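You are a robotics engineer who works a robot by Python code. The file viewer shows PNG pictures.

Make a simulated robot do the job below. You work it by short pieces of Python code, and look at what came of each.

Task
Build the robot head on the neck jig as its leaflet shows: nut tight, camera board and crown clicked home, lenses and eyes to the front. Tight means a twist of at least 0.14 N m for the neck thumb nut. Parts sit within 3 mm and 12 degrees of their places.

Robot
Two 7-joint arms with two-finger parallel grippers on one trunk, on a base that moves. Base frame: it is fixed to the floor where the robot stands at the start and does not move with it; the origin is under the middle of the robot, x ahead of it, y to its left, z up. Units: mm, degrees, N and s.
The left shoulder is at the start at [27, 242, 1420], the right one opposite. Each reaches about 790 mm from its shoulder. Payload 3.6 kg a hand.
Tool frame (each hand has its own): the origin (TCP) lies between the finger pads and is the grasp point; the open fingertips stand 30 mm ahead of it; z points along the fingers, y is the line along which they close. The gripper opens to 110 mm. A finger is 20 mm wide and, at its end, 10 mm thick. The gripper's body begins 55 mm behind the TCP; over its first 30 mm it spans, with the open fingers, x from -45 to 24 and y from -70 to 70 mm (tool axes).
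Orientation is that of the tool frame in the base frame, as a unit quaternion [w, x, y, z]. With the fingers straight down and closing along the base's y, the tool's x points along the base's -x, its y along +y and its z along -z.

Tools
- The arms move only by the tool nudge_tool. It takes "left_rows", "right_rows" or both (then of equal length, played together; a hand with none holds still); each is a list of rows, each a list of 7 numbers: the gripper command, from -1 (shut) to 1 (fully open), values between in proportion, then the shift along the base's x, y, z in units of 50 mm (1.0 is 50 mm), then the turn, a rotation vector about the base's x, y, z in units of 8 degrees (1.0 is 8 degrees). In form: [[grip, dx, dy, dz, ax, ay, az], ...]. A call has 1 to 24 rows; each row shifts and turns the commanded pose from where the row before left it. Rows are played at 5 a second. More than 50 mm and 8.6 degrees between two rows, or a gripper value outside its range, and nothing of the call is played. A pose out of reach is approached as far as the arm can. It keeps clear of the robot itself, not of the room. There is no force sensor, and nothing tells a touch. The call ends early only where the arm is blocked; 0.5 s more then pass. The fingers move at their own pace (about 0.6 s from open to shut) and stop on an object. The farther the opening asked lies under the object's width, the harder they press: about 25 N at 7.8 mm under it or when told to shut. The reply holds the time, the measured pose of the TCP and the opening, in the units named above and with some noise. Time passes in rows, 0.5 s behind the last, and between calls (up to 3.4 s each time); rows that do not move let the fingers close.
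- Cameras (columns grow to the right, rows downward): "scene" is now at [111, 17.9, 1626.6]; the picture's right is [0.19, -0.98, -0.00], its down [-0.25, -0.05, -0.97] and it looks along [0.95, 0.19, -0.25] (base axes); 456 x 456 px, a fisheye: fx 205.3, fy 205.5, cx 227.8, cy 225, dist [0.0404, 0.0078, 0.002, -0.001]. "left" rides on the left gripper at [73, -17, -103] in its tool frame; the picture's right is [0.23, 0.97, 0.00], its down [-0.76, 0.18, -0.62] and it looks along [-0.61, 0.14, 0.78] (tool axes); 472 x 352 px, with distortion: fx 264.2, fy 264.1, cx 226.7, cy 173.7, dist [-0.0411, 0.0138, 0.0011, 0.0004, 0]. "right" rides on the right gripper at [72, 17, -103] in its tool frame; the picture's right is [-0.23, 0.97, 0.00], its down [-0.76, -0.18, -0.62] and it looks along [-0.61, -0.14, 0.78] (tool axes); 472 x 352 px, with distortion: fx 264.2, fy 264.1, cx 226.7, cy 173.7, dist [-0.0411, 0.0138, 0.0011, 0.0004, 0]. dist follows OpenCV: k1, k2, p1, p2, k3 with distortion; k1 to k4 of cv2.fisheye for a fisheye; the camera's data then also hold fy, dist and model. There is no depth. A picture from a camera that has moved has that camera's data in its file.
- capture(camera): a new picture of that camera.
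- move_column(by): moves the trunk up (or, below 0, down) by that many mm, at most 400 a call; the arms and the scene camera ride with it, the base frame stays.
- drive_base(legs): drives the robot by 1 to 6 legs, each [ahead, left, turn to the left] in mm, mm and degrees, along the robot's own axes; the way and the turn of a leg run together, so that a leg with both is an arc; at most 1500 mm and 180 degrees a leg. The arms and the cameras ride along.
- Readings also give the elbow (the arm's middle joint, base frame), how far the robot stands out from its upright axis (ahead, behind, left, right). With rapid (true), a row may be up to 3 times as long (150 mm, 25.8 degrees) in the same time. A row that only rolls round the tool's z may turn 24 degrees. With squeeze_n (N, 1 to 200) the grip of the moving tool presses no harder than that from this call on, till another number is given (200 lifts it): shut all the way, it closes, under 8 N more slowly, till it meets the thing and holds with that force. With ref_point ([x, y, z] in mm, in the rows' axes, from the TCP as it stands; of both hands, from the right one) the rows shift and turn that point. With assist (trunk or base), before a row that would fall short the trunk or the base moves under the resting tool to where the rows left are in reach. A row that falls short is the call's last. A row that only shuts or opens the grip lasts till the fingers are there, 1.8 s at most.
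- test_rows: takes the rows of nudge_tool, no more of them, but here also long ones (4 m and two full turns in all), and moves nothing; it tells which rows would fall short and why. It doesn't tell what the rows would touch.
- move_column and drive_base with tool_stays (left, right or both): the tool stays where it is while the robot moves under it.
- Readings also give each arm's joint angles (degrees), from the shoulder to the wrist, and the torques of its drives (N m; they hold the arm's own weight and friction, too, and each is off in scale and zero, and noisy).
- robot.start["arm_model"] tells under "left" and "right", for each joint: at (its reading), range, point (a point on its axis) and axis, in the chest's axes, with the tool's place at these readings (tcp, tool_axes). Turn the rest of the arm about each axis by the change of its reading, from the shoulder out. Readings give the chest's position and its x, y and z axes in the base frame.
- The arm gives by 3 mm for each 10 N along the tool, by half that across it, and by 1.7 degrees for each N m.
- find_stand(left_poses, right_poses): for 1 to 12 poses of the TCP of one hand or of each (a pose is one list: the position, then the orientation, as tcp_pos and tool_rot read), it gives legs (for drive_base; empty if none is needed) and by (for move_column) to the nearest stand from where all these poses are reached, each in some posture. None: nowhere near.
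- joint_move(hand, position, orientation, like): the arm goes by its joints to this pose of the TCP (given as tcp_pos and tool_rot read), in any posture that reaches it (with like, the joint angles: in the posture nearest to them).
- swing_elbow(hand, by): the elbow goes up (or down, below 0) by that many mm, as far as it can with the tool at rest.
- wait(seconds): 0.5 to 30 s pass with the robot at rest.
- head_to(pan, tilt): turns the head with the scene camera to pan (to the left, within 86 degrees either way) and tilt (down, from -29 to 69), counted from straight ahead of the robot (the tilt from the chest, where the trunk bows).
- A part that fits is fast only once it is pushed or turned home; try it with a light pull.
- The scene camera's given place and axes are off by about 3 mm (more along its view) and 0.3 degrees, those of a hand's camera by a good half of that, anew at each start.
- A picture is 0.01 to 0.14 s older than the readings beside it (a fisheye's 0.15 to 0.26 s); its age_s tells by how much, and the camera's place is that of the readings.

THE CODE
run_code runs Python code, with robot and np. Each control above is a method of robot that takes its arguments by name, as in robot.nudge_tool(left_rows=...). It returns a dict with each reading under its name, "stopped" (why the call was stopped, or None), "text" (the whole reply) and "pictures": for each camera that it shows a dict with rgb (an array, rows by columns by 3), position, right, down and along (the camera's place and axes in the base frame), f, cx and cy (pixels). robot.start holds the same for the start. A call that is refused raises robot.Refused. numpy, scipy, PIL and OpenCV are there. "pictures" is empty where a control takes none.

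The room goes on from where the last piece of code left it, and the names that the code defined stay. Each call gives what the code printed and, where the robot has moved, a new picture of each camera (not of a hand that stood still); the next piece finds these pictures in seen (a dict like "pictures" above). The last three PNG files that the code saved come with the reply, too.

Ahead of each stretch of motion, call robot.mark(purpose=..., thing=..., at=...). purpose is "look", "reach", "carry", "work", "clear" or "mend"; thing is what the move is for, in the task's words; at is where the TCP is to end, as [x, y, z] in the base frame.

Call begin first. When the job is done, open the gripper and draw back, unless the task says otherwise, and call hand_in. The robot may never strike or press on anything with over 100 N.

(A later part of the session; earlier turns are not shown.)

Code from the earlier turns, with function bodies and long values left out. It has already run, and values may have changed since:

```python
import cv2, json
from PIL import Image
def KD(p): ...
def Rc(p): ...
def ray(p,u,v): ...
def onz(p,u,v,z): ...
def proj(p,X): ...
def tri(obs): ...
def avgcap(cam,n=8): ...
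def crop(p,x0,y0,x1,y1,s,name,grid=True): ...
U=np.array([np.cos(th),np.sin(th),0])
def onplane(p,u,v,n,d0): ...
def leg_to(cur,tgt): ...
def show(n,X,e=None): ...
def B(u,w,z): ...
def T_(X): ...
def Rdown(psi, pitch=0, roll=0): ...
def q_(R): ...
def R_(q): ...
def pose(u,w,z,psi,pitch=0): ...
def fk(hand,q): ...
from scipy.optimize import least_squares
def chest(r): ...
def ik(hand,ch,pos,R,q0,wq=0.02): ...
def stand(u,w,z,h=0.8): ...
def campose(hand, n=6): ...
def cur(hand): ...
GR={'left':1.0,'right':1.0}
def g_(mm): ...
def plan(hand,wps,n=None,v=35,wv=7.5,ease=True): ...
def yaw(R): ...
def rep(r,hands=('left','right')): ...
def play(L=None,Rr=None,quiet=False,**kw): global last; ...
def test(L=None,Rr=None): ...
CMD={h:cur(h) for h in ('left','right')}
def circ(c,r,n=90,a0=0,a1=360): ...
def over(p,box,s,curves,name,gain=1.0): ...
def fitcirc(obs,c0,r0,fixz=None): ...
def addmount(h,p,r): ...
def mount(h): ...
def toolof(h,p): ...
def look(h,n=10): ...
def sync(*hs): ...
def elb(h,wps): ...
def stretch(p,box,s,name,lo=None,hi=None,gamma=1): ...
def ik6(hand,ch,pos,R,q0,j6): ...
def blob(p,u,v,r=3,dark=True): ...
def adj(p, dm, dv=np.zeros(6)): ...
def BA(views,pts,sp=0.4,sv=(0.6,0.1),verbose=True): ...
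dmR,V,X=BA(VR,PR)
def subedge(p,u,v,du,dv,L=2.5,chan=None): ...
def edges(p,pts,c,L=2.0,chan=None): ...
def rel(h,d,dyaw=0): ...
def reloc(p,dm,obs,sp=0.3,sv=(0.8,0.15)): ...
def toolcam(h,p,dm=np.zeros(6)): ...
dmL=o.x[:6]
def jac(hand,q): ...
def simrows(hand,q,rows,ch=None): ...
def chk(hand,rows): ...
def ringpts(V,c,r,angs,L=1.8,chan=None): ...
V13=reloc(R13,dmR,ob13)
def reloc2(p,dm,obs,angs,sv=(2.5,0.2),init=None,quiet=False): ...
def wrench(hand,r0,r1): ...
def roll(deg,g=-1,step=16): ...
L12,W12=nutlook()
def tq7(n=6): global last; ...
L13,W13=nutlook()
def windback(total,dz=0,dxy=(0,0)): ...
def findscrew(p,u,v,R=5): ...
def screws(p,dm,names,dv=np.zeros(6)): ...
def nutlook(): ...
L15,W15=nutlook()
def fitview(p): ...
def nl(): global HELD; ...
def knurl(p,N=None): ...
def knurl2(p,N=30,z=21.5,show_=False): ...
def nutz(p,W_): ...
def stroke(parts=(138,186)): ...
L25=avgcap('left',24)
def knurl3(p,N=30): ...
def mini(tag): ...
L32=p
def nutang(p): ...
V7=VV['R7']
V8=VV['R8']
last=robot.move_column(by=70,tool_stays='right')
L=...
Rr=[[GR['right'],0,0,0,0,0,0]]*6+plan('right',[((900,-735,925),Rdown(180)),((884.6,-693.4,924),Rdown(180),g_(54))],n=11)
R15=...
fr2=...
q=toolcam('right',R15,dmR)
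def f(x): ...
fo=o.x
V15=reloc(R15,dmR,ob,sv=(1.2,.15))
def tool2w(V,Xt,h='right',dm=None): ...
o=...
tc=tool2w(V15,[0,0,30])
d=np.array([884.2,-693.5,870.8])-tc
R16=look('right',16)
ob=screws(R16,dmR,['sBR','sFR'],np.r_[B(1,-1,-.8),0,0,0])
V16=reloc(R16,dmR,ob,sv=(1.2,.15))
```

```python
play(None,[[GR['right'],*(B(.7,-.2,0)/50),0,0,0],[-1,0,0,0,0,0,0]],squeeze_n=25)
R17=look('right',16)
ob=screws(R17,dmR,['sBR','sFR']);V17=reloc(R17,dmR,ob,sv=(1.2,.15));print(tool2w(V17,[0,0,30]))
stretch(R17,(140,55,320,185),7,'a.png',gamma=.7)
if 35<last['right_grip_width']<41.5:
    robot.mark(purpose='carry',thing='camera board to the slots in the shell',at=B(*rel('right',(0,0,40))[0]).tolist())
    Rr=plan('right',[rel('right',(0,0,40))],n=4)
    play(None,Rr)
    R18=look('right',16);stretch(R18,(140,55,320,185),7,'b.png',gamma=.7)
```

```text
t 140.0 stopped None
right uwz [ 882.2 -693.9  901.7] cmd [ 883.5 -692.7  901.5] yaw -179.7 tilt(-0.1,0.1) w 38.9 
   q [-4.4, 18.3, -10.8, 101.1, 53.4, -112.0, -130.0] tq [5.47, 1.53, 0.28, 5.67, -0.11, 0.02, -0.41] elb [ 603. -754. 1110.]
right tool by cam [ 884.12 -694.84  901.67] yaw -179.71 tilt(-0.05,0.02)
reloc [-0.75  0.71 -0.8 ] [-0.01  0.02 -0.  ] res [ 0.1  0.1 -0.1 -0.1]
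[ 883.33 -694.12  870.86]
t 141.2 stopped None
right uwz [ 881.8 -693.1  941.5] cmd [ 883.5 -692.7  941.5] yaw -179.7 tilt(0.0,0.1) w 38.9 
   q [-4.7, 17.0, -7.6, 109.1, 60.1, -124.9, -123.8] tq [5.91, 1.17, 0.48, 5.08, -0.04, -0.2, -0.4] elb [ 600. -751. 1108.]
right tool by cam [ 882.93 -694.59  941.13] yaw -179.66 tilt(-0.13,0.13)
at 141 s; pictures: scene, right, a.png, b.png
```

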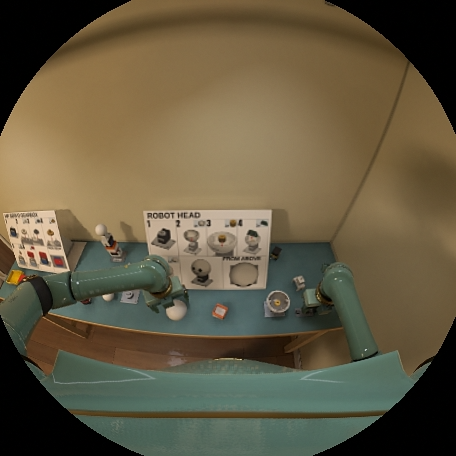

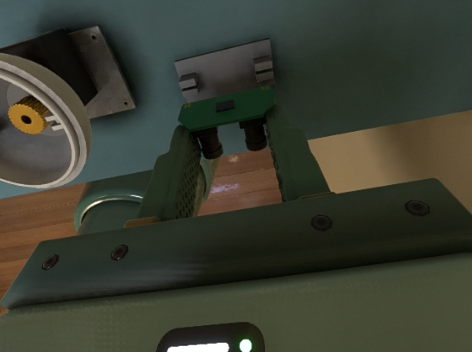

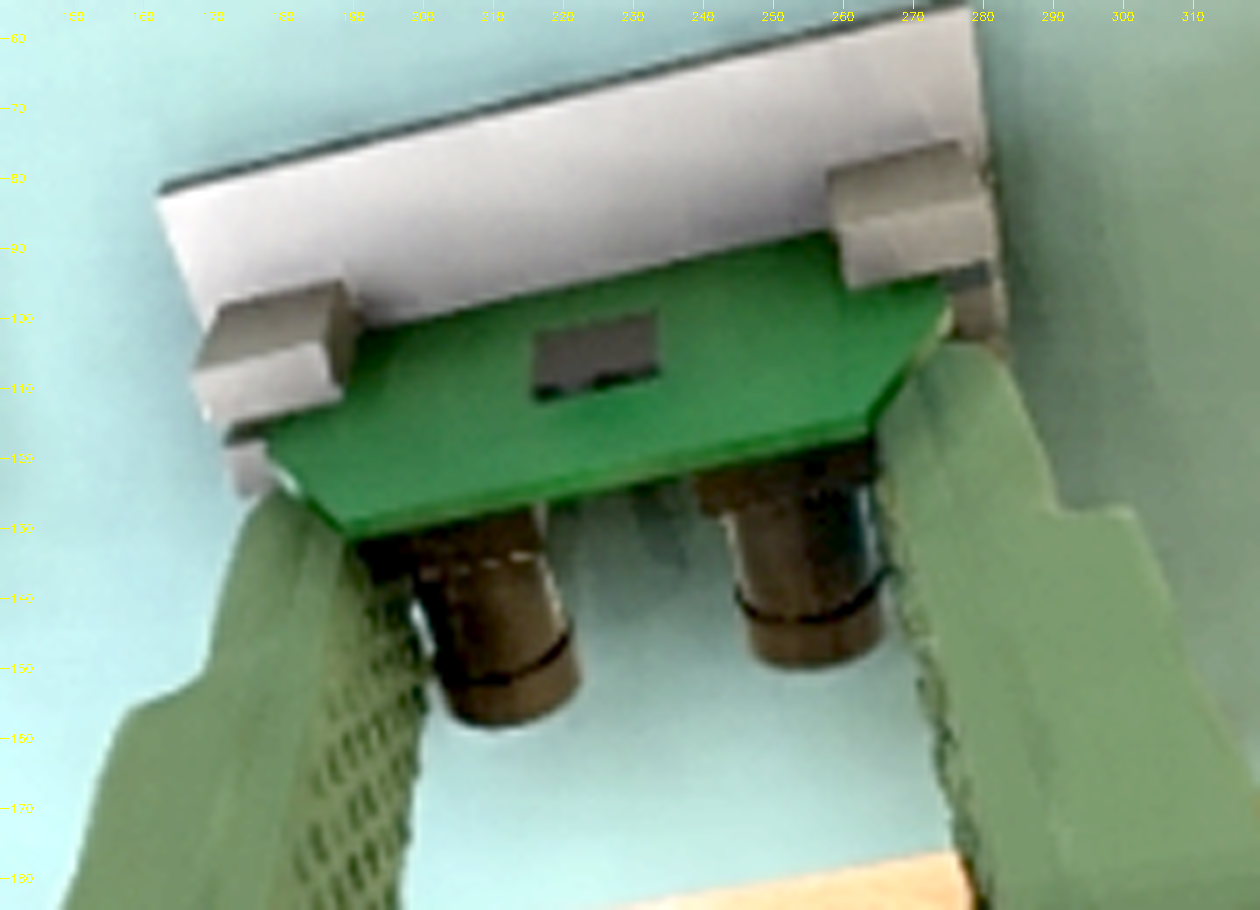

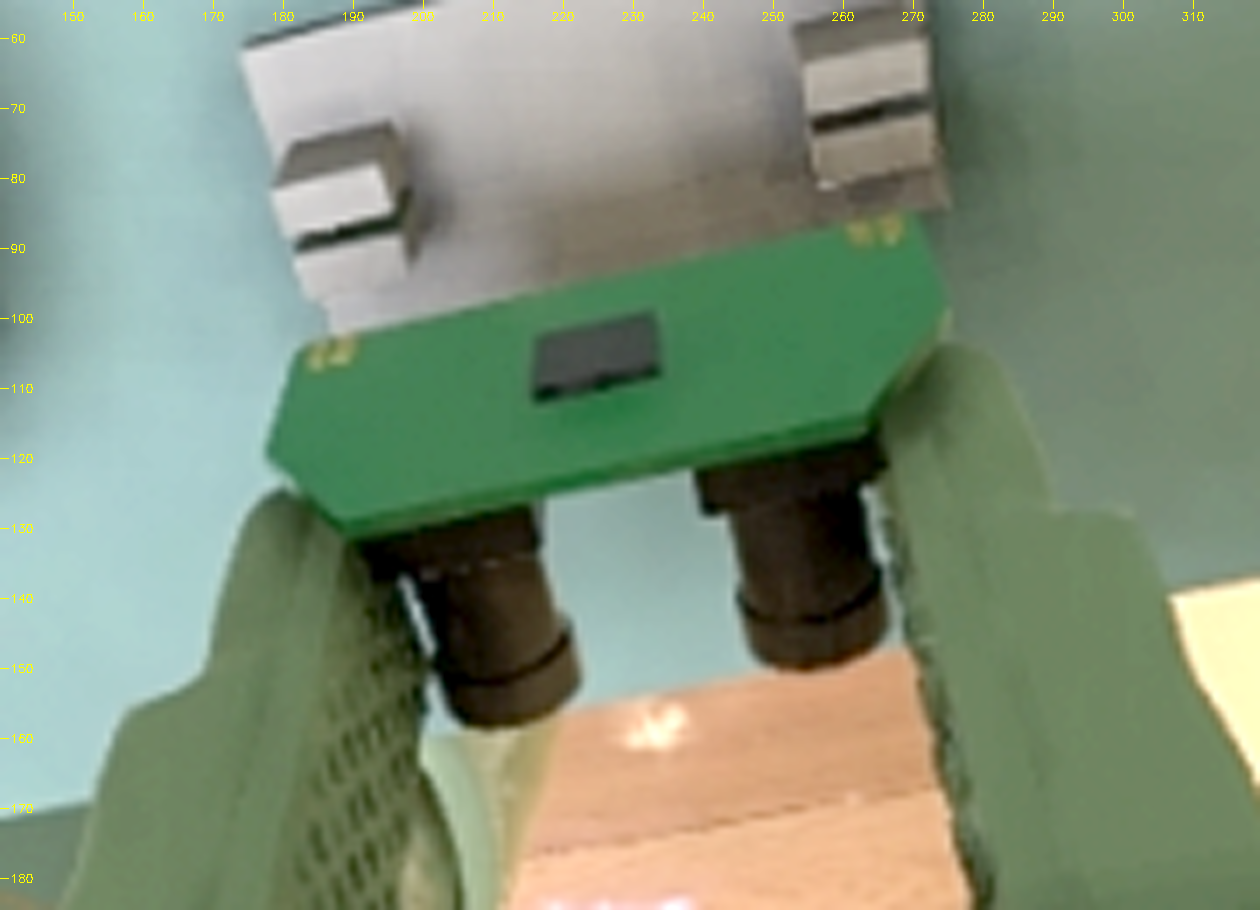

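```python
for uv in [(182.3,104.5),(269.7,84.7)]: print(T_(onplane(V17,*uv,U,897.1)),T_(onz(V17,*uv,852.3)))
be=[subedge(R18,u,104.5+(u-182.3)*(84.7-104.5)/87.4,0,1,2,chan=(-1,1,0)) for u in range(194,258,6)]
E=np.array([T_(onz(V17,*e,852.3)) for e in be]);print(np.polyfit(E[:,1]+693.4,E[:,0],1))
def toC(V,X): return Rc(V).T@(B(*X)-V['position'])
def fromC(V,c): return T_(V['position']+Rc(V)@c)
brd=[toC(V17,x) for x in [(896.3,-693.4,852.3),(896.3,-666.4,852.3),(896.3,-720.4,852.3),(896.3,-693.4,887.5)]]
V18=reloc(R18,dmR,screws(R18,dmR,['sBR','sFR']),sv=(1.2,.15));b=fromC(V18,brd[0]);print(b)
sync('right');d=np.array([916.5,-583.0,937])-b;print(d)
Rr=plan('right',[rel('right',(1,3,d[2]-12)),rel('right',(4,25,d[2]+4)),rel('right',(d[0]-2,d[1]-15,d[2]+4)),rel('right',d)],n=9)
if chk('right',Rr) and test(None,Rr):
    robot.mark(purpose='carry',thing='camera board to the slots in the shell',at=B(*rel('right',d)[0]).tolist())
    play(None,Rr)
    R19=look('right',16);stretch(R19,(140,15,320,185),7,'a.png',gamma=.7)
```

```text
[ 897.1  -667.04  852.92] [ 896.86 -666.87  852.3 ]
[ 897.1  -720.84  852.34] [ 897.08 -720.85  852.3 ]
[ -0.   897.19]
reloc [0.2  0.99 0.51] [ 0.04  0.01 -0.  ] res [ 0.  -0.  -0.1  0. ]
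[ 896.07 -692.81  893.04]
[ 20.43 109.81  43.96]
right elbow w min -748 end [ 638. -674. 1098.] q min [  -5.    4.  -18.  111.   62. -147. -122.] q max [   3.   17.   -6.  116.   70. -128. -103.]
test: every row is in reach
t 143.4 stopped None
right uwz [ 902.9 -582.8  983.8] cmd [ 902.2 -583.3  985.5] yaw -179.6 tilt(-0.1,0.0) w 38.9 
   q [2.9, 3.2, -17.3, 110.6, 61.5, -144.8, -104.0] tq [6.57, -1.95, -0.6, 6.06, -0.02, -0.11, -0.55] elb [ 637. -672. 1100.]
right tool by cam [ 903.47 -583.23  985.26] yaw -179.65 tilt(-0.01,0.04)
at 143 s; pictures: scene, right, a.png
```

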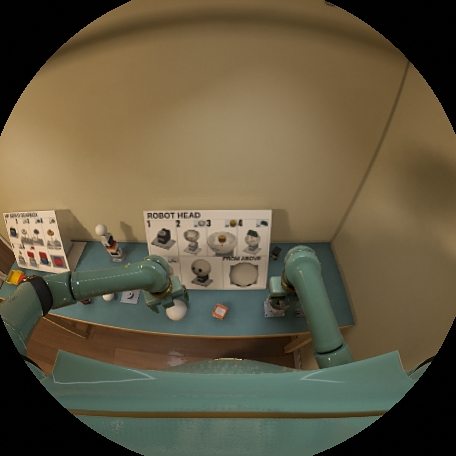

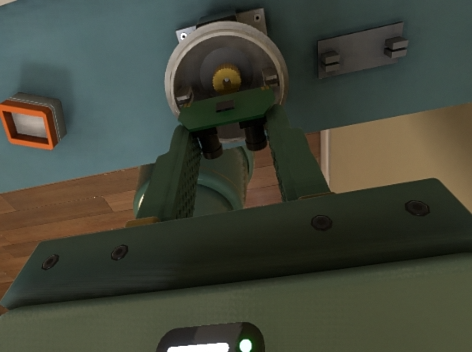

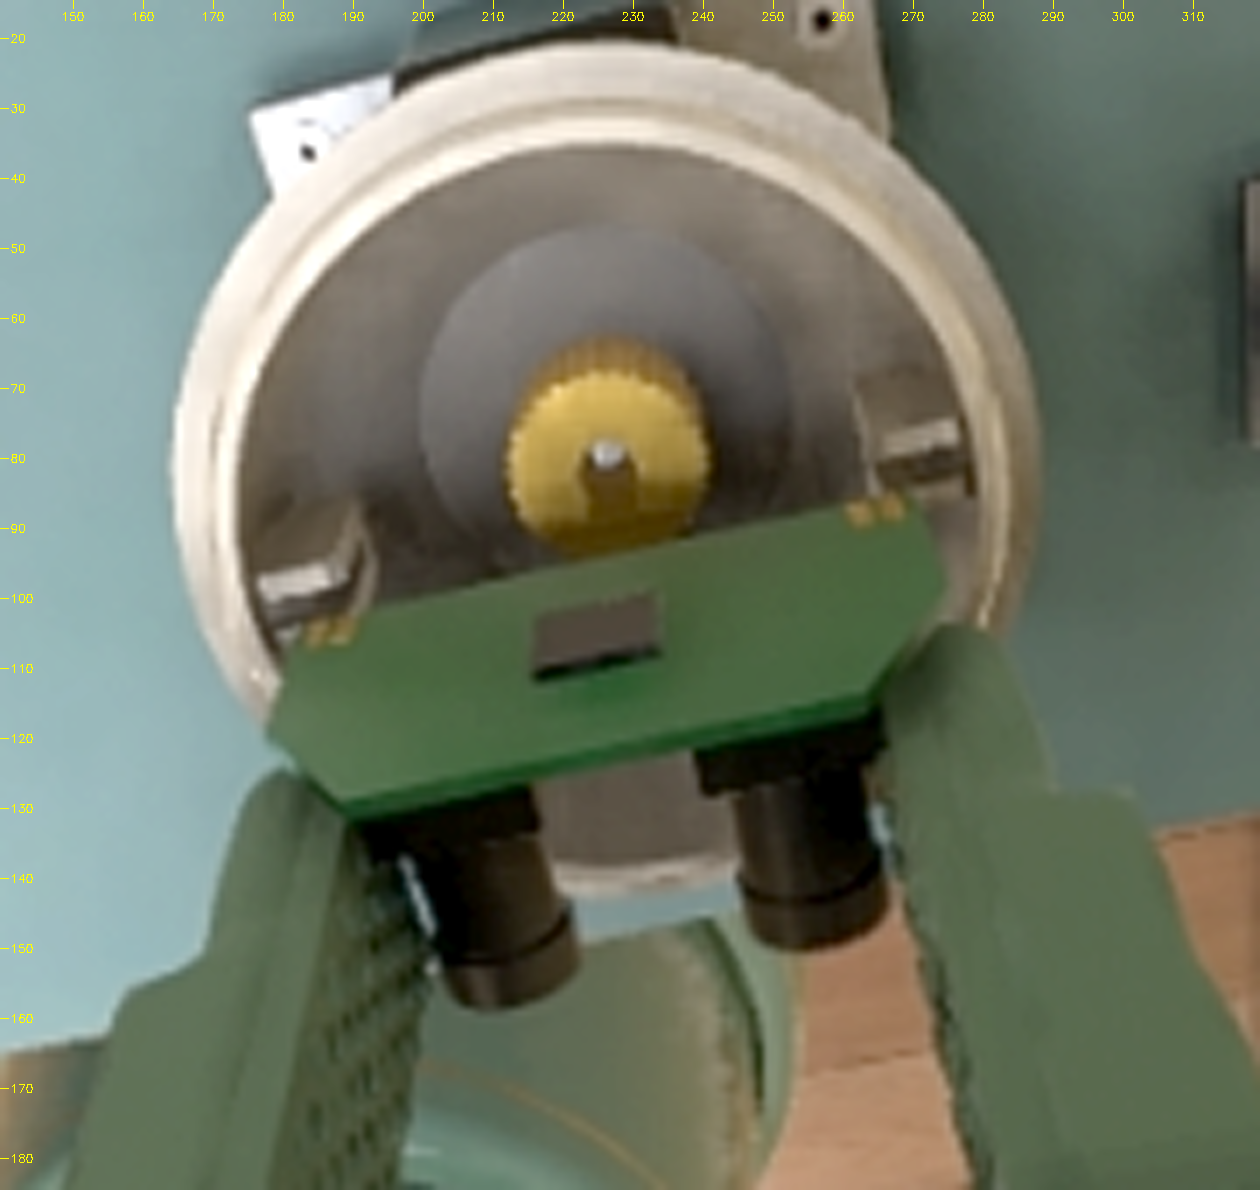

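```python
brd=[toC(V17,x) for x in [(896.35,-693.9,852.4),(896.35,-666.95,852.4),(896.35,-720.85,852.4),(896.35,-693.9,887.5)]]
def viewR(p,angs=np.arange(-100,101,12.5),names=('sBL','sBR')):
    ob=screws(p,dmR,list(names));q=reloc(p,dmR,ob,sv=(1.2,.15));x0=np.r_[q['position']-adj(p,dmR)['position'],0,0,0]+1e-6
    return reloc2(p,dmR,ob,angs,sv=(1.2,.15),init=x0)
R19=avgcap('right',30)
V19=viewR(R19);print([fromC(V19,c) for c in brd])
def slotcurves(u0=916.5,w0=-583,z=930.3,ang=0):
    out=[]
    for s_ in (1,-1):
        for du in (1.3,-1.3,3.7):
            out.append(np.array([B(u0+du-np.radians(ang)*s_*w,w0+s_*w,z) for w in np.linspace(24.3,31,8)]))
        out.append(np.array([B(u0+du-np.radians(ang)*s_*27.3,w0+s_*27.3,z) for du in (-1,0,1)]))
    return [np.vstack(out)]
a=over(V19,(170,82,202,114),20,slotcurves(),None,1.5);b=over(V19,(254,62,286,94),20,slotcurves(),None,1.5)
Image.fromarray(np.hstack([a,b])).save('a.png')
for w in (26,27.5,29,-26,-27.5,-29):
    o=[]
    for du in (1.3,3.7):
        uv=proj(V19,B(916.5+du,-583+w,930.3))[0];o.append(T_(onz(V19,*subedge(R19,*uv,.2,1,1.5),930.3))[0])
    print(w,np.round(o,2))
```

```text
reloc [-0.11  0.62  0.25] [ 0.02  0.01 -0.01] res [-0.1 -0.   0.   0. ]
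reloc [0.49 0.53 0.61] [-0.02  0.2  -0.01] res [ 0.   0.1  0.   0.2  0.  -0.1 -0.1  0.  -0.   0.  -0.1 -0.  -0.  -0.  -0.1 -0.  -0.1 -0.1  0.  -0.   0. ]
[array([ 916.9 , -582.49,  937.42]), array([ 916.88, -555.54,  937.45]), array([ 916.93, -609.44,  937.39]), array([ 916.98, -582.54,  972.52])]
26 [917.92 920.16]
27.5 [917.73 920.23]
29 [917.97 920.15]
-26 [918.39 920.38]
-27.5 [918.18 920.53]
-29 [918.32 920.41]
at 143 s; pictures: a.png
```

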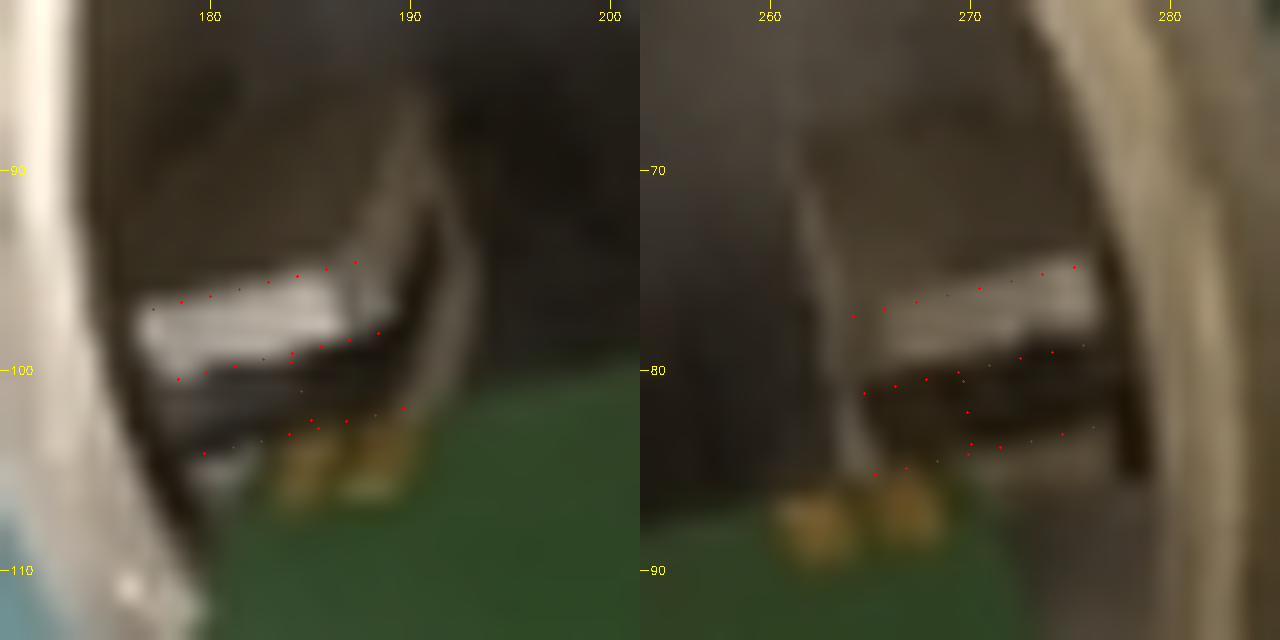

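```python
robot.mark(purpose='work',thing='camera board into its slots',at=B(*rel('right',(-.15,-.5,-19))[0]).tolist())
play(None,plan('right',[rel('right',(-.15,-.5,-5.7),.3)],n=3))
R20=look('right',24);V20=viewR(R20);print([fromC(V20,c) for c in brd])
a=over(V20,(168,85,200,117),20,slotcurves(916.75,ang=.4),None,1.5);b=over(V20,(254,65,286,97),20,slotcurves(916.75,ang=.4),None,1.5)
Image.fromarray(np.hstack([a,b])).save('a.png')
```

```text
t 144.3 stopped None
right uwz [ 903.3 -584.4  979.7] cmd [ 902.1 -583.8  979.8] yaw -179.6 tilt(-0.1,0.1) w 38.9 
   q [3.0, 4.3, -18.0, 109.6, 60.6, -142.1, -105.0] tq [7.12, -2.03, -0.47, 5.67, -0.15, -0.04, -0.41] elb [ 639. -677. 1099.]
right tool by cam [ 902.78 -585.35  978.66] yaw -179.53 tilt(-0.11,0.13)
reloc [1.42 1.91 0.75] [ 0.08 -0.03 -0.02] res [-0.2 -0.1  0.1  0.1]
reloc [1.95 2.02 1.17] [-0.01  0.1  -0.03] res [-0.1  0.1  0.1  0.2  0.  -0.1 -0.1 -0.1 -0.  -0.  -0.  -0.2  0.  -0.1 -0.  -0.  -0.1 -0.2 -0.  -0.   0. ]
[array([ 917.65, -583.09,  931.34]), array([ 917.57, -556.14,  931.41]), array([ 917.72, -610.04,  931.28]), array([ 917.73, -583.18,  966.44])]
at 144 s; pictures: scene, right, a.png
```

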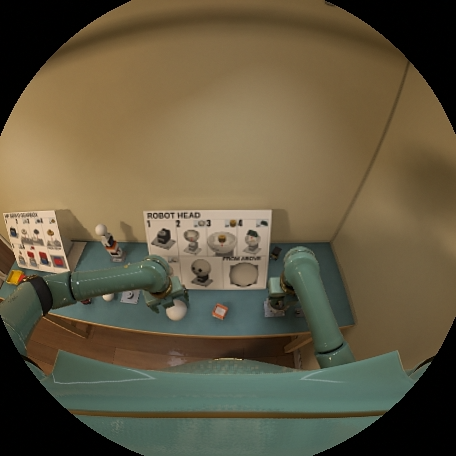

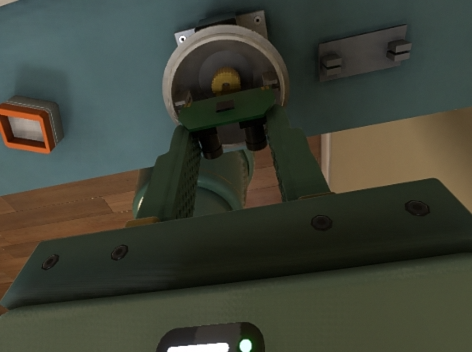

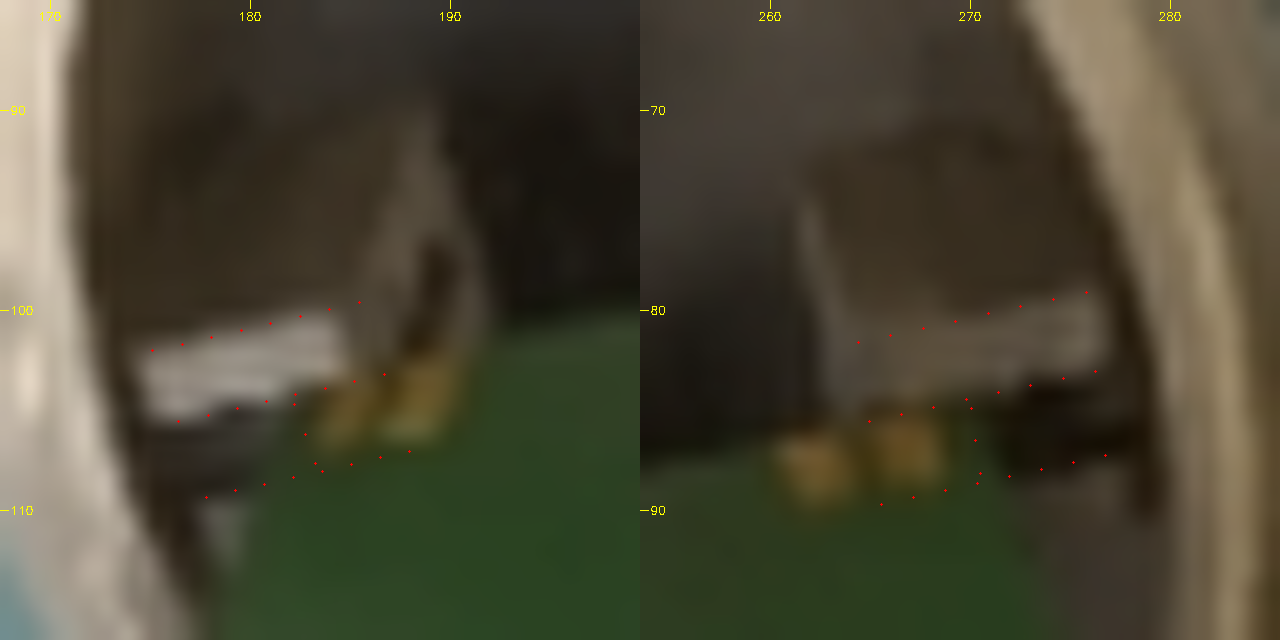

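```python
play(None,plan('right',[rel('right',(-1.0,0.1,0),.2)],n=1)+[[-1,0,0,0,0,0,0]]+[[-1,0,0,-2.5/50,0,0,0]]*2)
R21=look('right',24);V21=viewR(R21);print([fromC(V21,c) for c in brd])
a=over(V21,(166,88,198,120),20,slotcurves(916.75,ang=.4),None,1.5);b=over(V21,(254,68,286,100),20,slotcurves(916.75,ang=.4),None,1.5)
Image.fromarray(np.hstack([a,b])).save('a.png')
def shift(p0,p1,box):
    x0,y0,x1,y1=box;a=p0['rgb'][y0:y1,x0:x1].astype(np.float32).mean(2);b=p1['rgb'][y0:y1,x0:x1].astype(np.float32).mean(2)
    M=np.eye(2,3,dtype=np.float32);cv2.findTransformECC(a,b,M,cv2.MOTION_TRANSLATION,(3,100,1e-6),None,1);return M[:,2]
print('chip shift',shift(R20,R21,(211,101,238,116)))
```

```text
t 145.4 stopped None
right uwz [ 902.3 -584.5  976. ] cmd [ 901.1 -583.7  974.8] yaw -179.1 tilt(0.1,0.1) w 38.9 
   q [2.8, 5.4, -18.6, 109.3, 60.1, -140.0, -106.2] tq [5.47, -0.83, -0.15, 4.88, -0.46, -0.36, -0.36] elb [ 639. -680. 1097.]
right tool by cam [ 902.65 -585.25  975.54] yaw -179.05 tilt(0.02,0.16)
reloc [0.64 0.77 0.22] [ 0.03 -0.02 -0.03] res [-0.1 -0.1  0.1  0.1]
reloc [1.09 0.74 0.48] [-0.01  0.12 -0.03] res [-0.   0.   0.   0.3  0.1 -0.1 -0.  -0.  -0.   0.  -0.  -0.2  0.  -0.1 -0.1 -0.   0.  -0.  -0.  -0.1 -0. ]
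[array([ 916.75, -584.17,  927.53]), array([ 916.45, -557.22,  927.61]), array([ 917.05, -611.12,  927.44]), array([ 916.77, -584.28,  962.63])]
chip shift [ 0.06 -0.03]
at 145 s; pictures: scene, right, a.png
```

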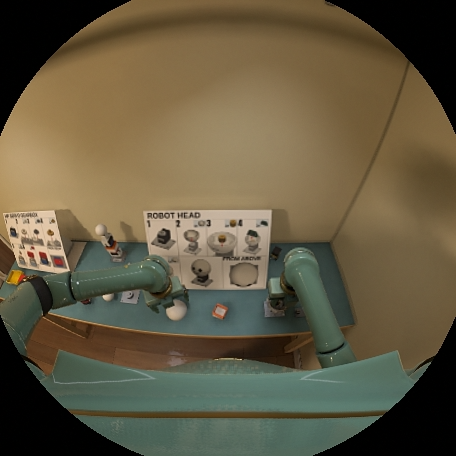

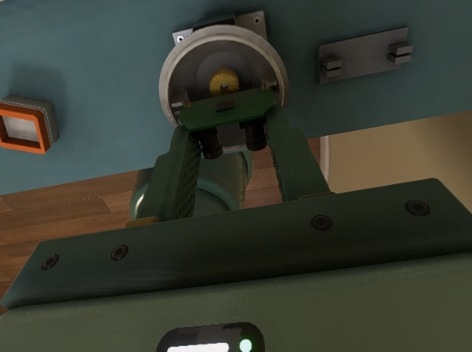

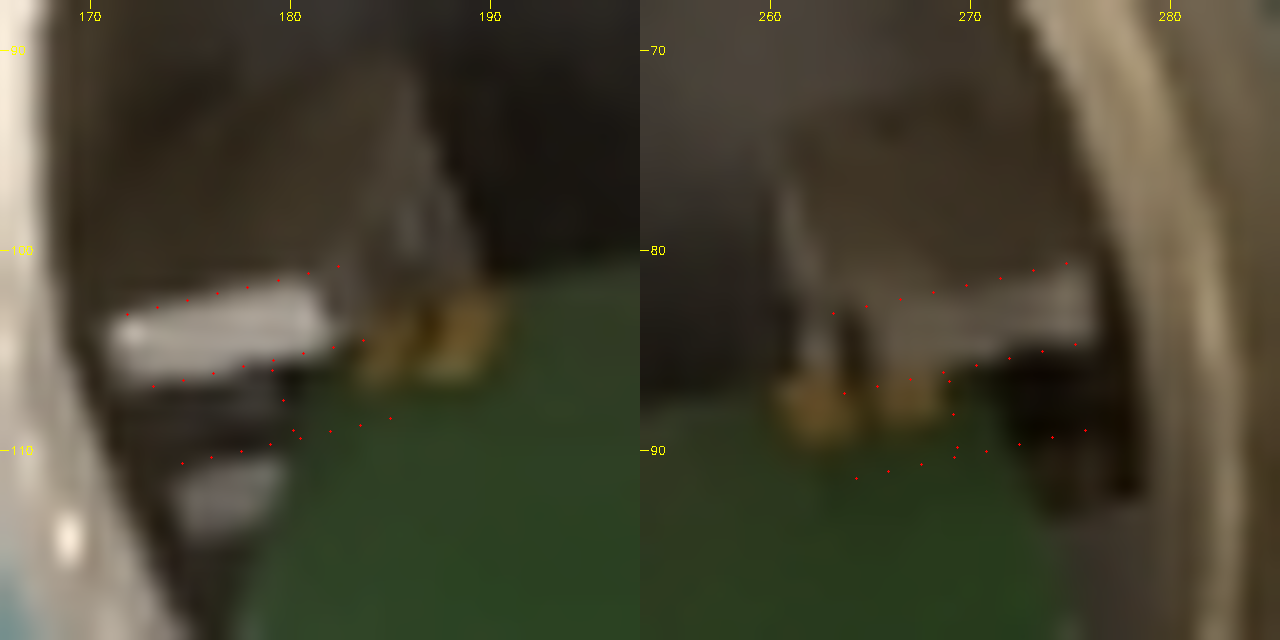

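```python
t_free=np.array(last['right_joint torques'])
play(None,plan('right',[rel('right',(0,.9,-2),-.15),rel('right',(0,1.0,-11),-.15)],n=5))
R22=look('right',24);V22=viewR(R22);print([fromC(V22,c) for c in brd]);print('chip shift',shift(R20,R22,(211,101,238,116)))
stretch(R22,(140,25,320,185),7,'a.png',gamma=.7)
```

```text
t 146.7 stopped None
right uwz [ 902.9 -583.8  965.7] cmd [ 901.1 -582.7  963.8] yaw -179.2 tilt(-0.2,0.3) w 38.9 
   q [3.0, 6.4, -19.8, 107.5, 58.6, -136.4, -107.5] tq [5.71, -0.15, 0.56, 5.15, -0.47, -0.31, -0.47] elb [ 638. -688. 1102.]
right tool by cam [ 903.12 -582.55  964.67] yaw -179.05 tilt(-0.26,0.25)
reloc [ 0.31 -0.84  0.78] [-0.02 -0.03 -0.03] res [-0.1 -0.   0.2  0. ]
reloc [ 0.65 -0.84  1.35] [-0.06  0.06 -0.03] res [-0.   0.   0.1  0.1 -0.  -0.1 -0.   0.   0.   0.1 -0.  -0.1 -0.  -0.1 -0.1 -0.  -0.  -0.1 -0.   0.   0. ]
[array([ 916.6 , -582.98,  917.43]), array([ 916.29, -556.03,  917.52]), array([ 916.9 , -609.93,  917.34]), array([ 916.77, -583.1 ,  952.53])]
chip shift [0.04 0.16]
at 147 s; pictures: scene, right, a.png
```

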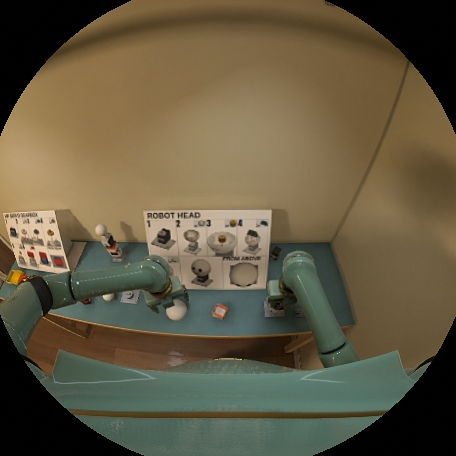

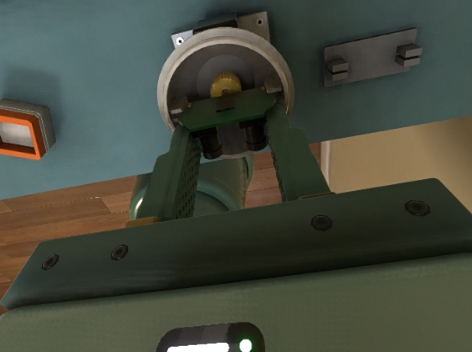

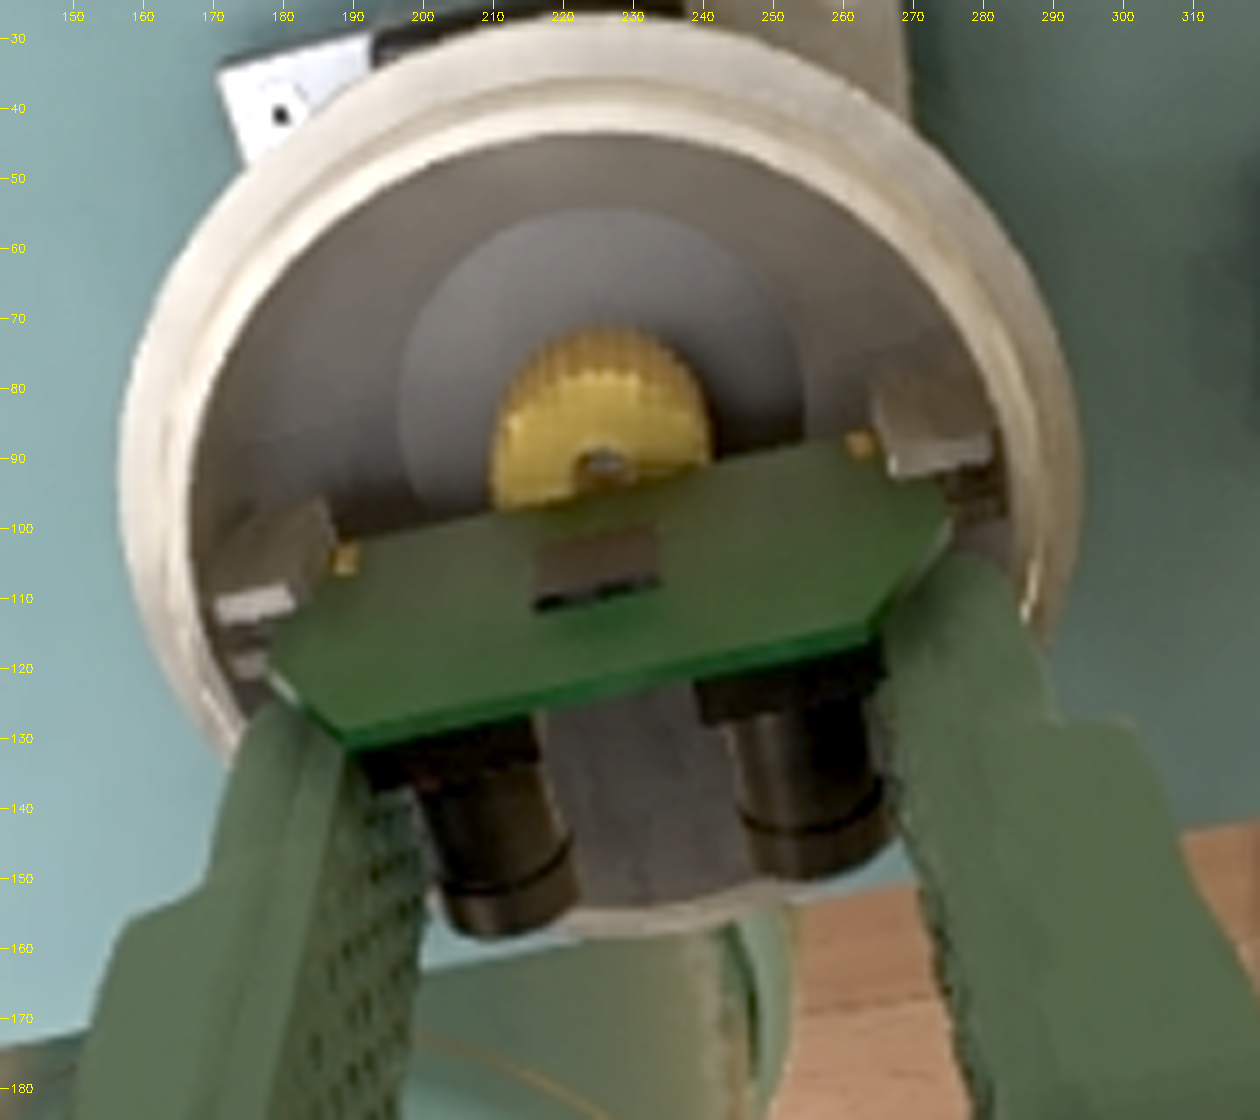

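```python
play(None,[[-1,0,0,-2/50,0,0,0]]*2)
R23=look('right',24);V23=viewR(R23);print([fromC(V23,c) for c in brd]);print('chip shift',shift(R20,R23,(211,101,238,116)),'ring shift',shift(R22,R23,(190,20,260,60)))
stretch(R23,(140,25,320,185),7,'a.png',gamma=.7)
```

```text
t 147.3 stopped None
right uwz [ 902.8 -583.6  965.6] cmd [ 901.1 -582.7  959.8] yaw -179.3 tilt(0.0,0.0) w 39.1 
   q [3.1, 6.6, -20.1, 107.4, 58.1, -135.9, -107.6] tq [4.45, -1.85, -1.75, 1.5, 0.13, 0.57, -0.36] elb [ 638. -691. 1098.]
right tool by cam [ 903.39 -582.58  965.32] yaw -179.19 tilt(0.13,0.05)
reloc [-0.2  -0.49  0.52] [-0.02 -0.01 -0.05] res [-0.1 -0.1  0.1  0.1]
reloc [ 0.24 -0.71  0.75] [-0.01  0.17 -0.03] res [-0.1  0.   0.   0.3 -0.1 -0.2  0.   0.   0.   0.  -0.  -0.1 -0.  -0.1 -0.1 -0.  -0.1 -0.  -0.   0.1  0.1]
[array([ 916.74, -582.96,  917.53]), array([ 916.5 , -556.01,  917.57]), array([ 916.98, -609.91,  917.49]), array([ 916.71, -583.01,  952.63])]
chip shift [0.21 0.08] ring shift [0.12 0.1 ]
at 147 s; pictures: scene, a.png
```

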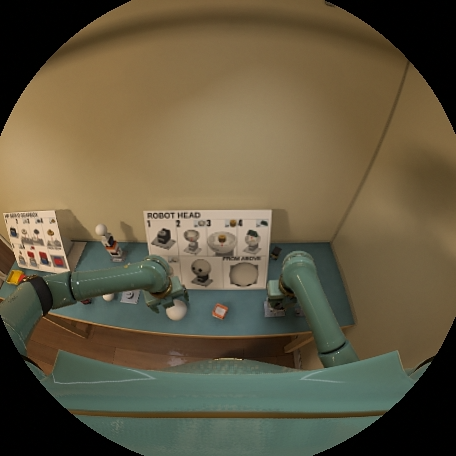

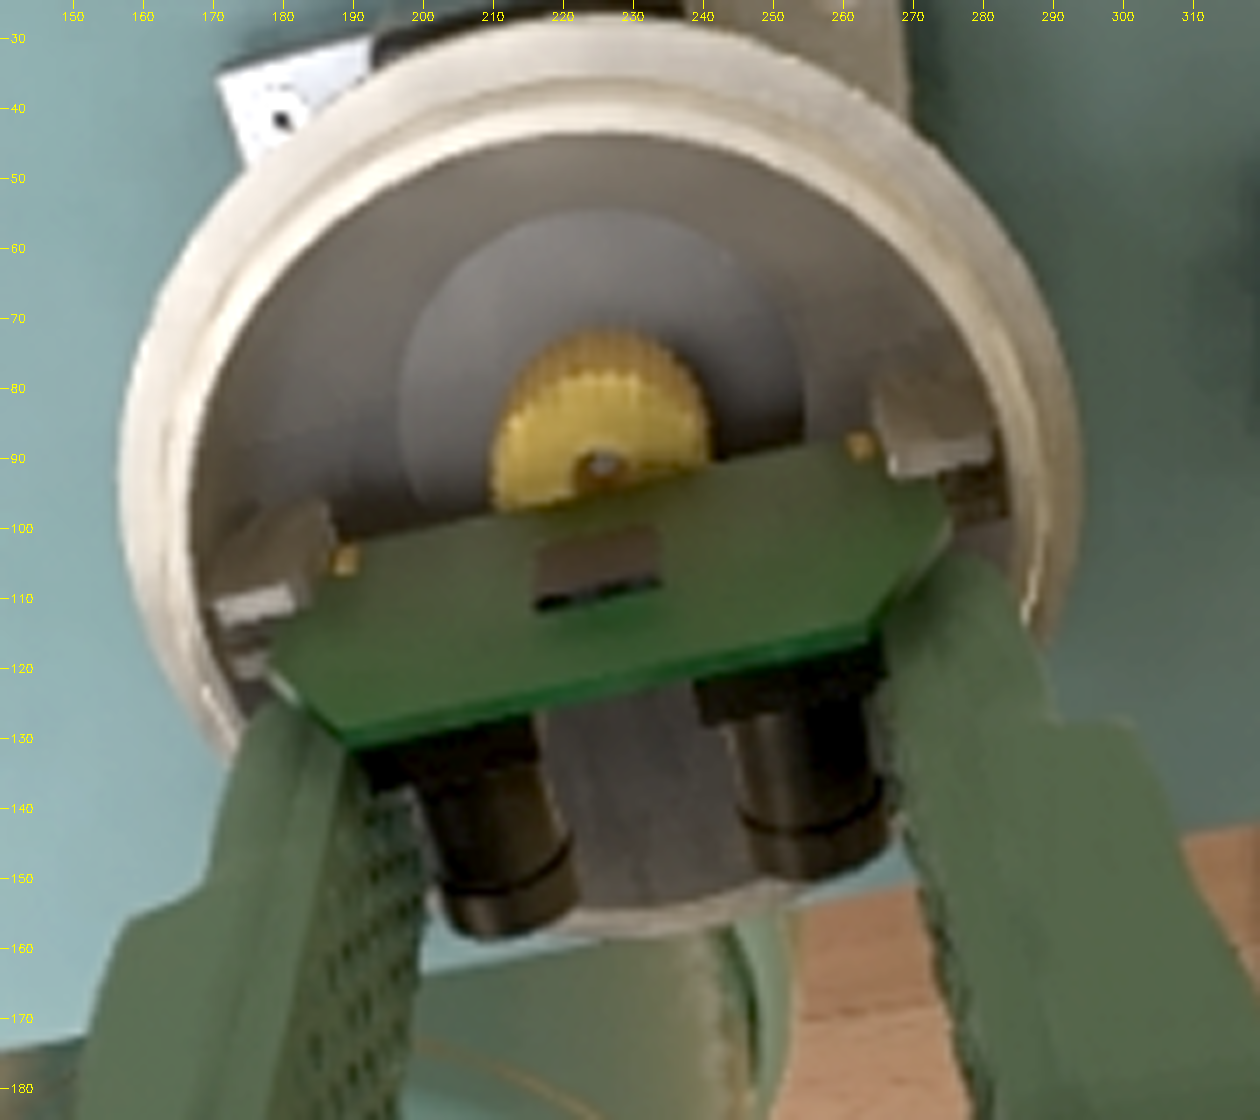

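```python
robot.mark(purpose='work',thing='camera board: light test pull',at=B(*rel('right',(0,0,7.3))[0]).tolist())
play(None,[[-1,0,0,4/50,0,0,0],[-1,0,0,2/50,0,0,0],[-1,0,0,1.3/50,0,0,0]])
R24=look('right',24);V24=viewR(R24);print([fromC(V24,c) for c in brd]);print('chip shift',shift(R20,R24,(211,101,238,116)),'ring shift',shift(R22,R24,(190,20,260,60)),shift(R21,R22,(190,20,260,60)))
```

```text
t 148.1 stopped None
right uwz [ 902.8 -583.7  965.6] cmd [ 901.1 -582.7  967.1] yaw -179.3 tilt(0.0,0.1) w 39.0 
   q [2.8, 6.7, -20.1, 107.9, 58.2, -136.0, -107.4] tq [6.14, -1.63, -0.66, 6.42, -0.08, -0.4, -0.39] elb [ 636. -692. 1098.]
right tool by cam [ 903.35 -582.7   965.32] yaw -179.19 tilt(0.16,0.11)
reloc [-0.12 -0.57  0.54] [-0.02 -0.01 -0.05] res [-0.1 -0.1  0.1  0.1]
reloc [ 0.26 -0.67  0.77] [-0.04  0.12 -0.04] res [-0.1  0.   0.1  0.3 -0.1 -0.1  0.  -0.   0.   0.  -0.  -0.2 -0.  -0.1 -0.1 -0.  -0.1 -0.  -0.   0.   0. ]
[array([ 916.79, -582.98,  917.55]), array([ 916.55, -556.03,  917.6 ]), array([ 917.02, -609.93,  917.5 ]), array([ 916.73, -583.05,  952.65])]
chip shift [-0.05  0.19] ring shift [0.08 0.22] [1.64 2.9 ]
at 148 s; pictures: scene
```

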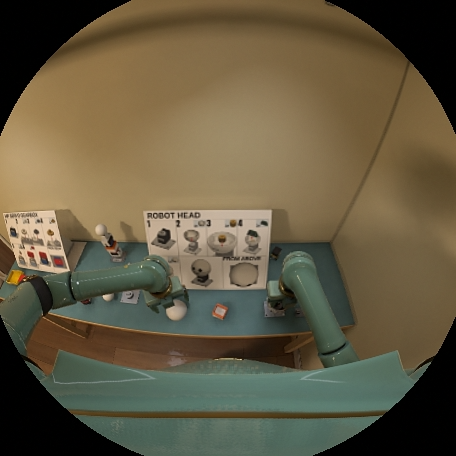

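```python
play(None,[[-1,0,0,1.5/50,0,0,0]])
R25=look('right',24);V25=viewR(R25);print([fromC(V25,c) for c in brd]);print('chip shift',shift(R20,R25,(211,101,238,116)),'ring shift',shift(R22,R25,(190,20,260,60)))
```

```text
t 148.6 stopped None
right uwz [ 903.2 -583.9  967.4] cmd [ 901.1 -582.7  968.6] yaw -179.3 tilt(0.0,0.0) w 39.0 
   q [2.9, 6.3, -19.9, 108.2, 58.7, -137.1, -107.0] tq [7.65, -2.22, -0.56, 5.89, -0.21, -0.19, -0.3] elb [ 638. -687. 1101.]
right tool by cam [ 902.44 -583.54  967.07] yaw -179.19 tilt(0.15,-0.06)
reloc [0.54 0.39 0.93] [ 0.02 -0.02 -0.02] res [-0.2 -0.   0.2  0. ]
reloc [0.99 0.23 1.12] [ 0.02  0.15 -0.01] res [-0.2  0.1  0.1  0.2  0.9 -0.3 -0.2 -0.1 -0.1 -0.  -0.1  0.  -0.  -0.1 -0.   0.  -0.1 -0.1  0.  -0.1  0.1]
[array([ 916.58, -582.99,  919.65]), array([ 916.33, -556.04,  919.64]), array([ 916.84, -609.94,  919.65]), array([ 916.52, -582.99,  954.75])]
chip shift [0.28 0.13] ring shift [-0.04 -1.12]
at 149 s; pictures: scene
```

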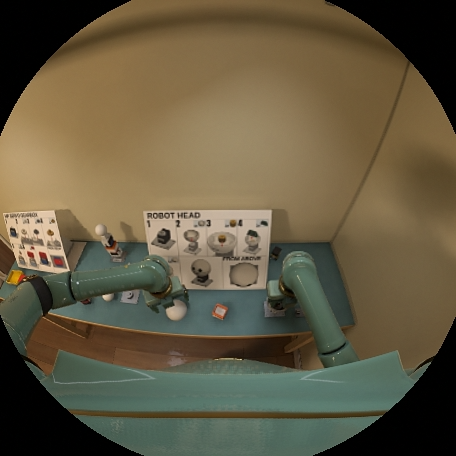

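```python
ims=[]
for n,p,sgn in (('L12',L12,-1),('L15',L15,-1),('L13',L13,1),('L25',L25,1),('L32',L32,1)):
    q,W_,ob=fitview(p)
    cur_=[np.array([B(916.6+du,-583+sgn*24.3,z) for du in (-5,-4.5,4.5,5)]) for z in (930.3,917.5,915.5,913.5)]
    c=proj(W_,B(916.6,-583+sgn*24.3,922))[0].astype(int)
    q2=dict(W_);x0,y0=c[0]-14,c[1]-18
    im=W_['rgb'].astype(float);cc=im[y0:y0+36,x0:x0+28];q2['rgb']=np.clip((im-cc.min())/(cc.max()-cc.min())*255,0,255).astype(np.uint8)
    ims.append(over(q2,(x0,y0,x0+28,y0+36),11,cur_,None))
Image.fromarray(np.hstack(ims)).save('a.png')
ims=[]
for V in (V13,V19):
  for sgn in (1,):
    cur_=[np.array([B(916.6+du,-583+sgn*24.3,z) for du in (-5,-4.5,-1.3,1.3,4.5,5)]) for z in (930.3,917.5,915.5,913.5)]
    c=proj(V,B(916.6,-583+sgn*24.3,922))[0].astype(int);x0,y0=c[0]-18,c[1]-18
    ims.append(over(V,(x0,y0,x0+36,y0+36),18,cur_,None,1.8))
Image.fromarray(np.hstack(ims)).save('b.png')
```

```text
at 149 s; pictures: a.png, b.png
```

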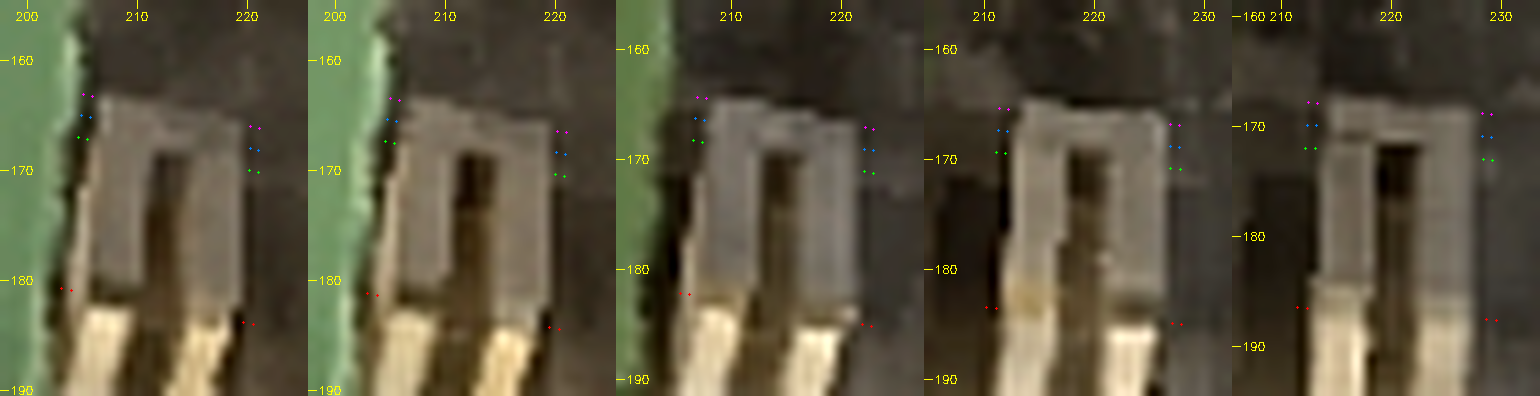

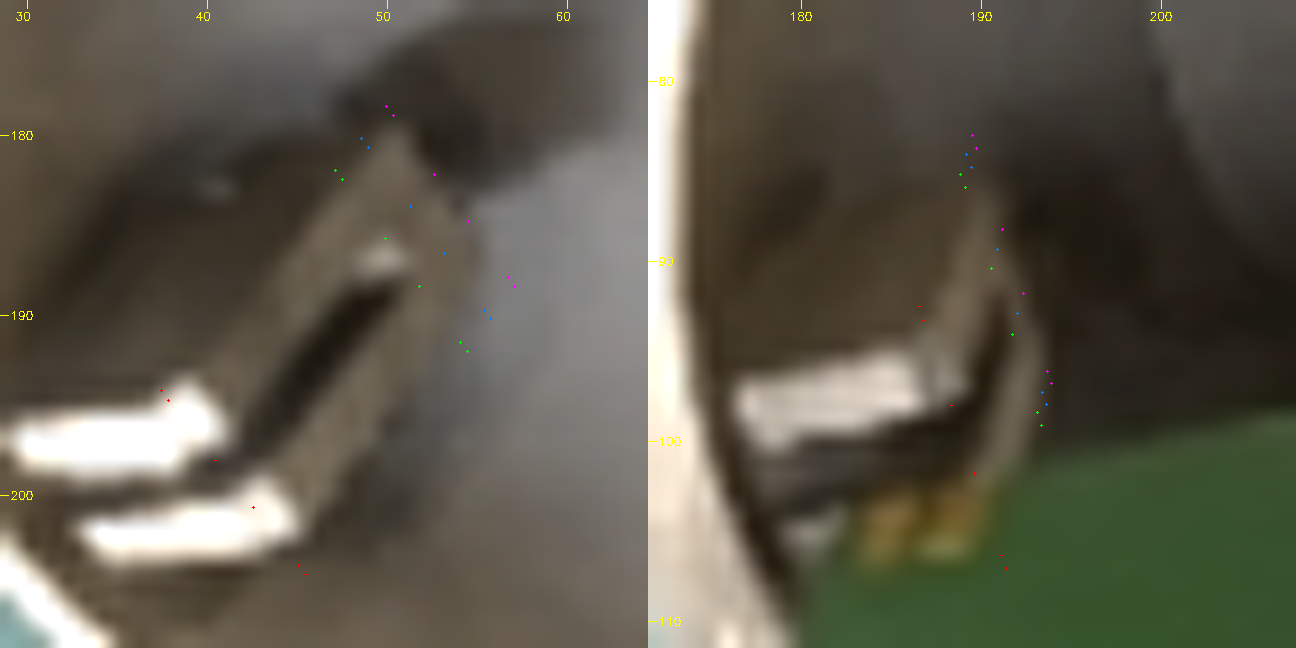

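```python
robot.mark(purpose='work',thing='camera board: click it home',at=B(*rel('right',(0,0,-3))[0]).tolist())
import io,contextlib
def bz(p):
    with contextlib.redirect_stdout(io.StringIO()): V=viewR(p)
    return fromC(V,brd[0]).round(2)
for i in range(6):
    play(None,[[-1,0,0,-1.1/50,0,0,0]],quiet=True);p=avgcap('right',16)
    print('free z %.1f'%(T_(CMD['right'][0])[2]-48.3),'board',bz(p),'ring',shift(R22,p,(190,20,260,60)),'chip',shift(R20,p,(211,101,238,116)),'tcp z',last['right_tcp_pos'][2],'tq',last['right_joint torques'][:4])
R26=p
```

```text
free z 919.2 board [ 916.97 -583.08  920.14] ring [ 0.08 -0.42] chip [0.28 0.07] tcp z 967.2 tq [7.58, -1.85, -0.66, 5.72]
free z 918.1 board [ 916.47 -583.54  918.1 ] ring [-1.11 -0.49] chip [-0.01  0.16] tcp z 966.6 tq [7.06, -2.19, -0.13, 5.78]
free z 917.0 board [ 916.91 -582.57  917.7 ] ring [0.83 0.22] chip [0.01 0.21] tcp z 966.5 tq [7.8, -1.18, -0.61, 5.0]
free z 915.9 board [ 917.08 -583.03  917.38] ring [0.08 0.97] chip [-0.02  0.19] tcp z 966.0 tq [5.23, -1.73, -1.14, 3.84]
free z 914.8 board [ 916.96 -583.05  917.21] ring [-0.01  0.66] chip [-0.02  0.18] tcp z 965.6 tq [6.29, -1.82, -0.54, 4.83]
free z 913.7 board [ 917.04 -583.03  917.14] ring [0.04 0.87] chip [0.01 0.21] tcp z 965.5 tq [5.31, -1.2, -1.04, 3.51]
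at 151 s; pictures: scene, right
```

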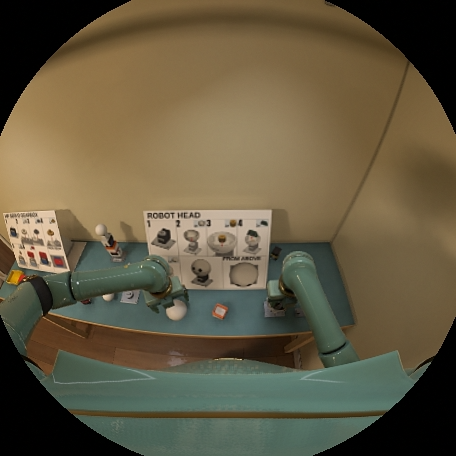

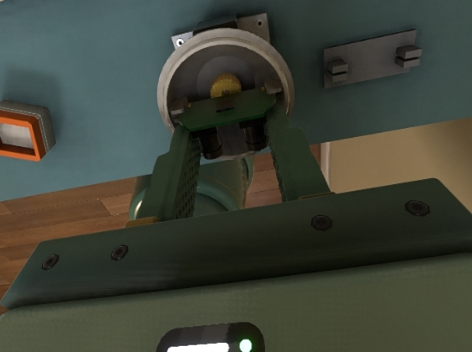

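```python
for i in range(3):
    play(None,[[-1,0,0,-2/50,0,0,0]],quiet=True);p=avgcap('right',16);c=shift(R20,p,(211,101,238,116));b=bz(p)
    print('free z %.1f'%(T_(CMD['right'][0])[2]-48.3),'board',b,'ring',shift(R22,p,(190,20,260,60)),'chip',c,'tcp z',last['right_tcp_pos'][2],'tq',last['right_joint torques'][:4],last['stopped'])
    if abs(c[1])>1 or last['stopped'] or b[2]<916.3: break
R27=p;stretch(R27,(140,25,320,185),7,'a.png',gamma=.7)
```

```text
free z 911.7 board [ 917.14 -582.98  917.06] ring [0.1  0.95] chip [0.01 0.16] tcp z 965.4 tq [3.71, -0.7, -0.94, 2.38] None
free z 909.7 board [ 917.21 -582.95  917.08] ring [0.22 1.04] chip [0.04 0.17] tcp z 965.3 tq [3.28, -0.41, -0.96, -0.26] None
free z 907.7 board [ 916.76 -582.91  916.3 ] ring [0.01 0.32] chip [0.01 0.76] tcp z 963.6 tq [1.75, -1.22, -1.1, 0.29] None
at 153 s; pictures: scene, a.png
```

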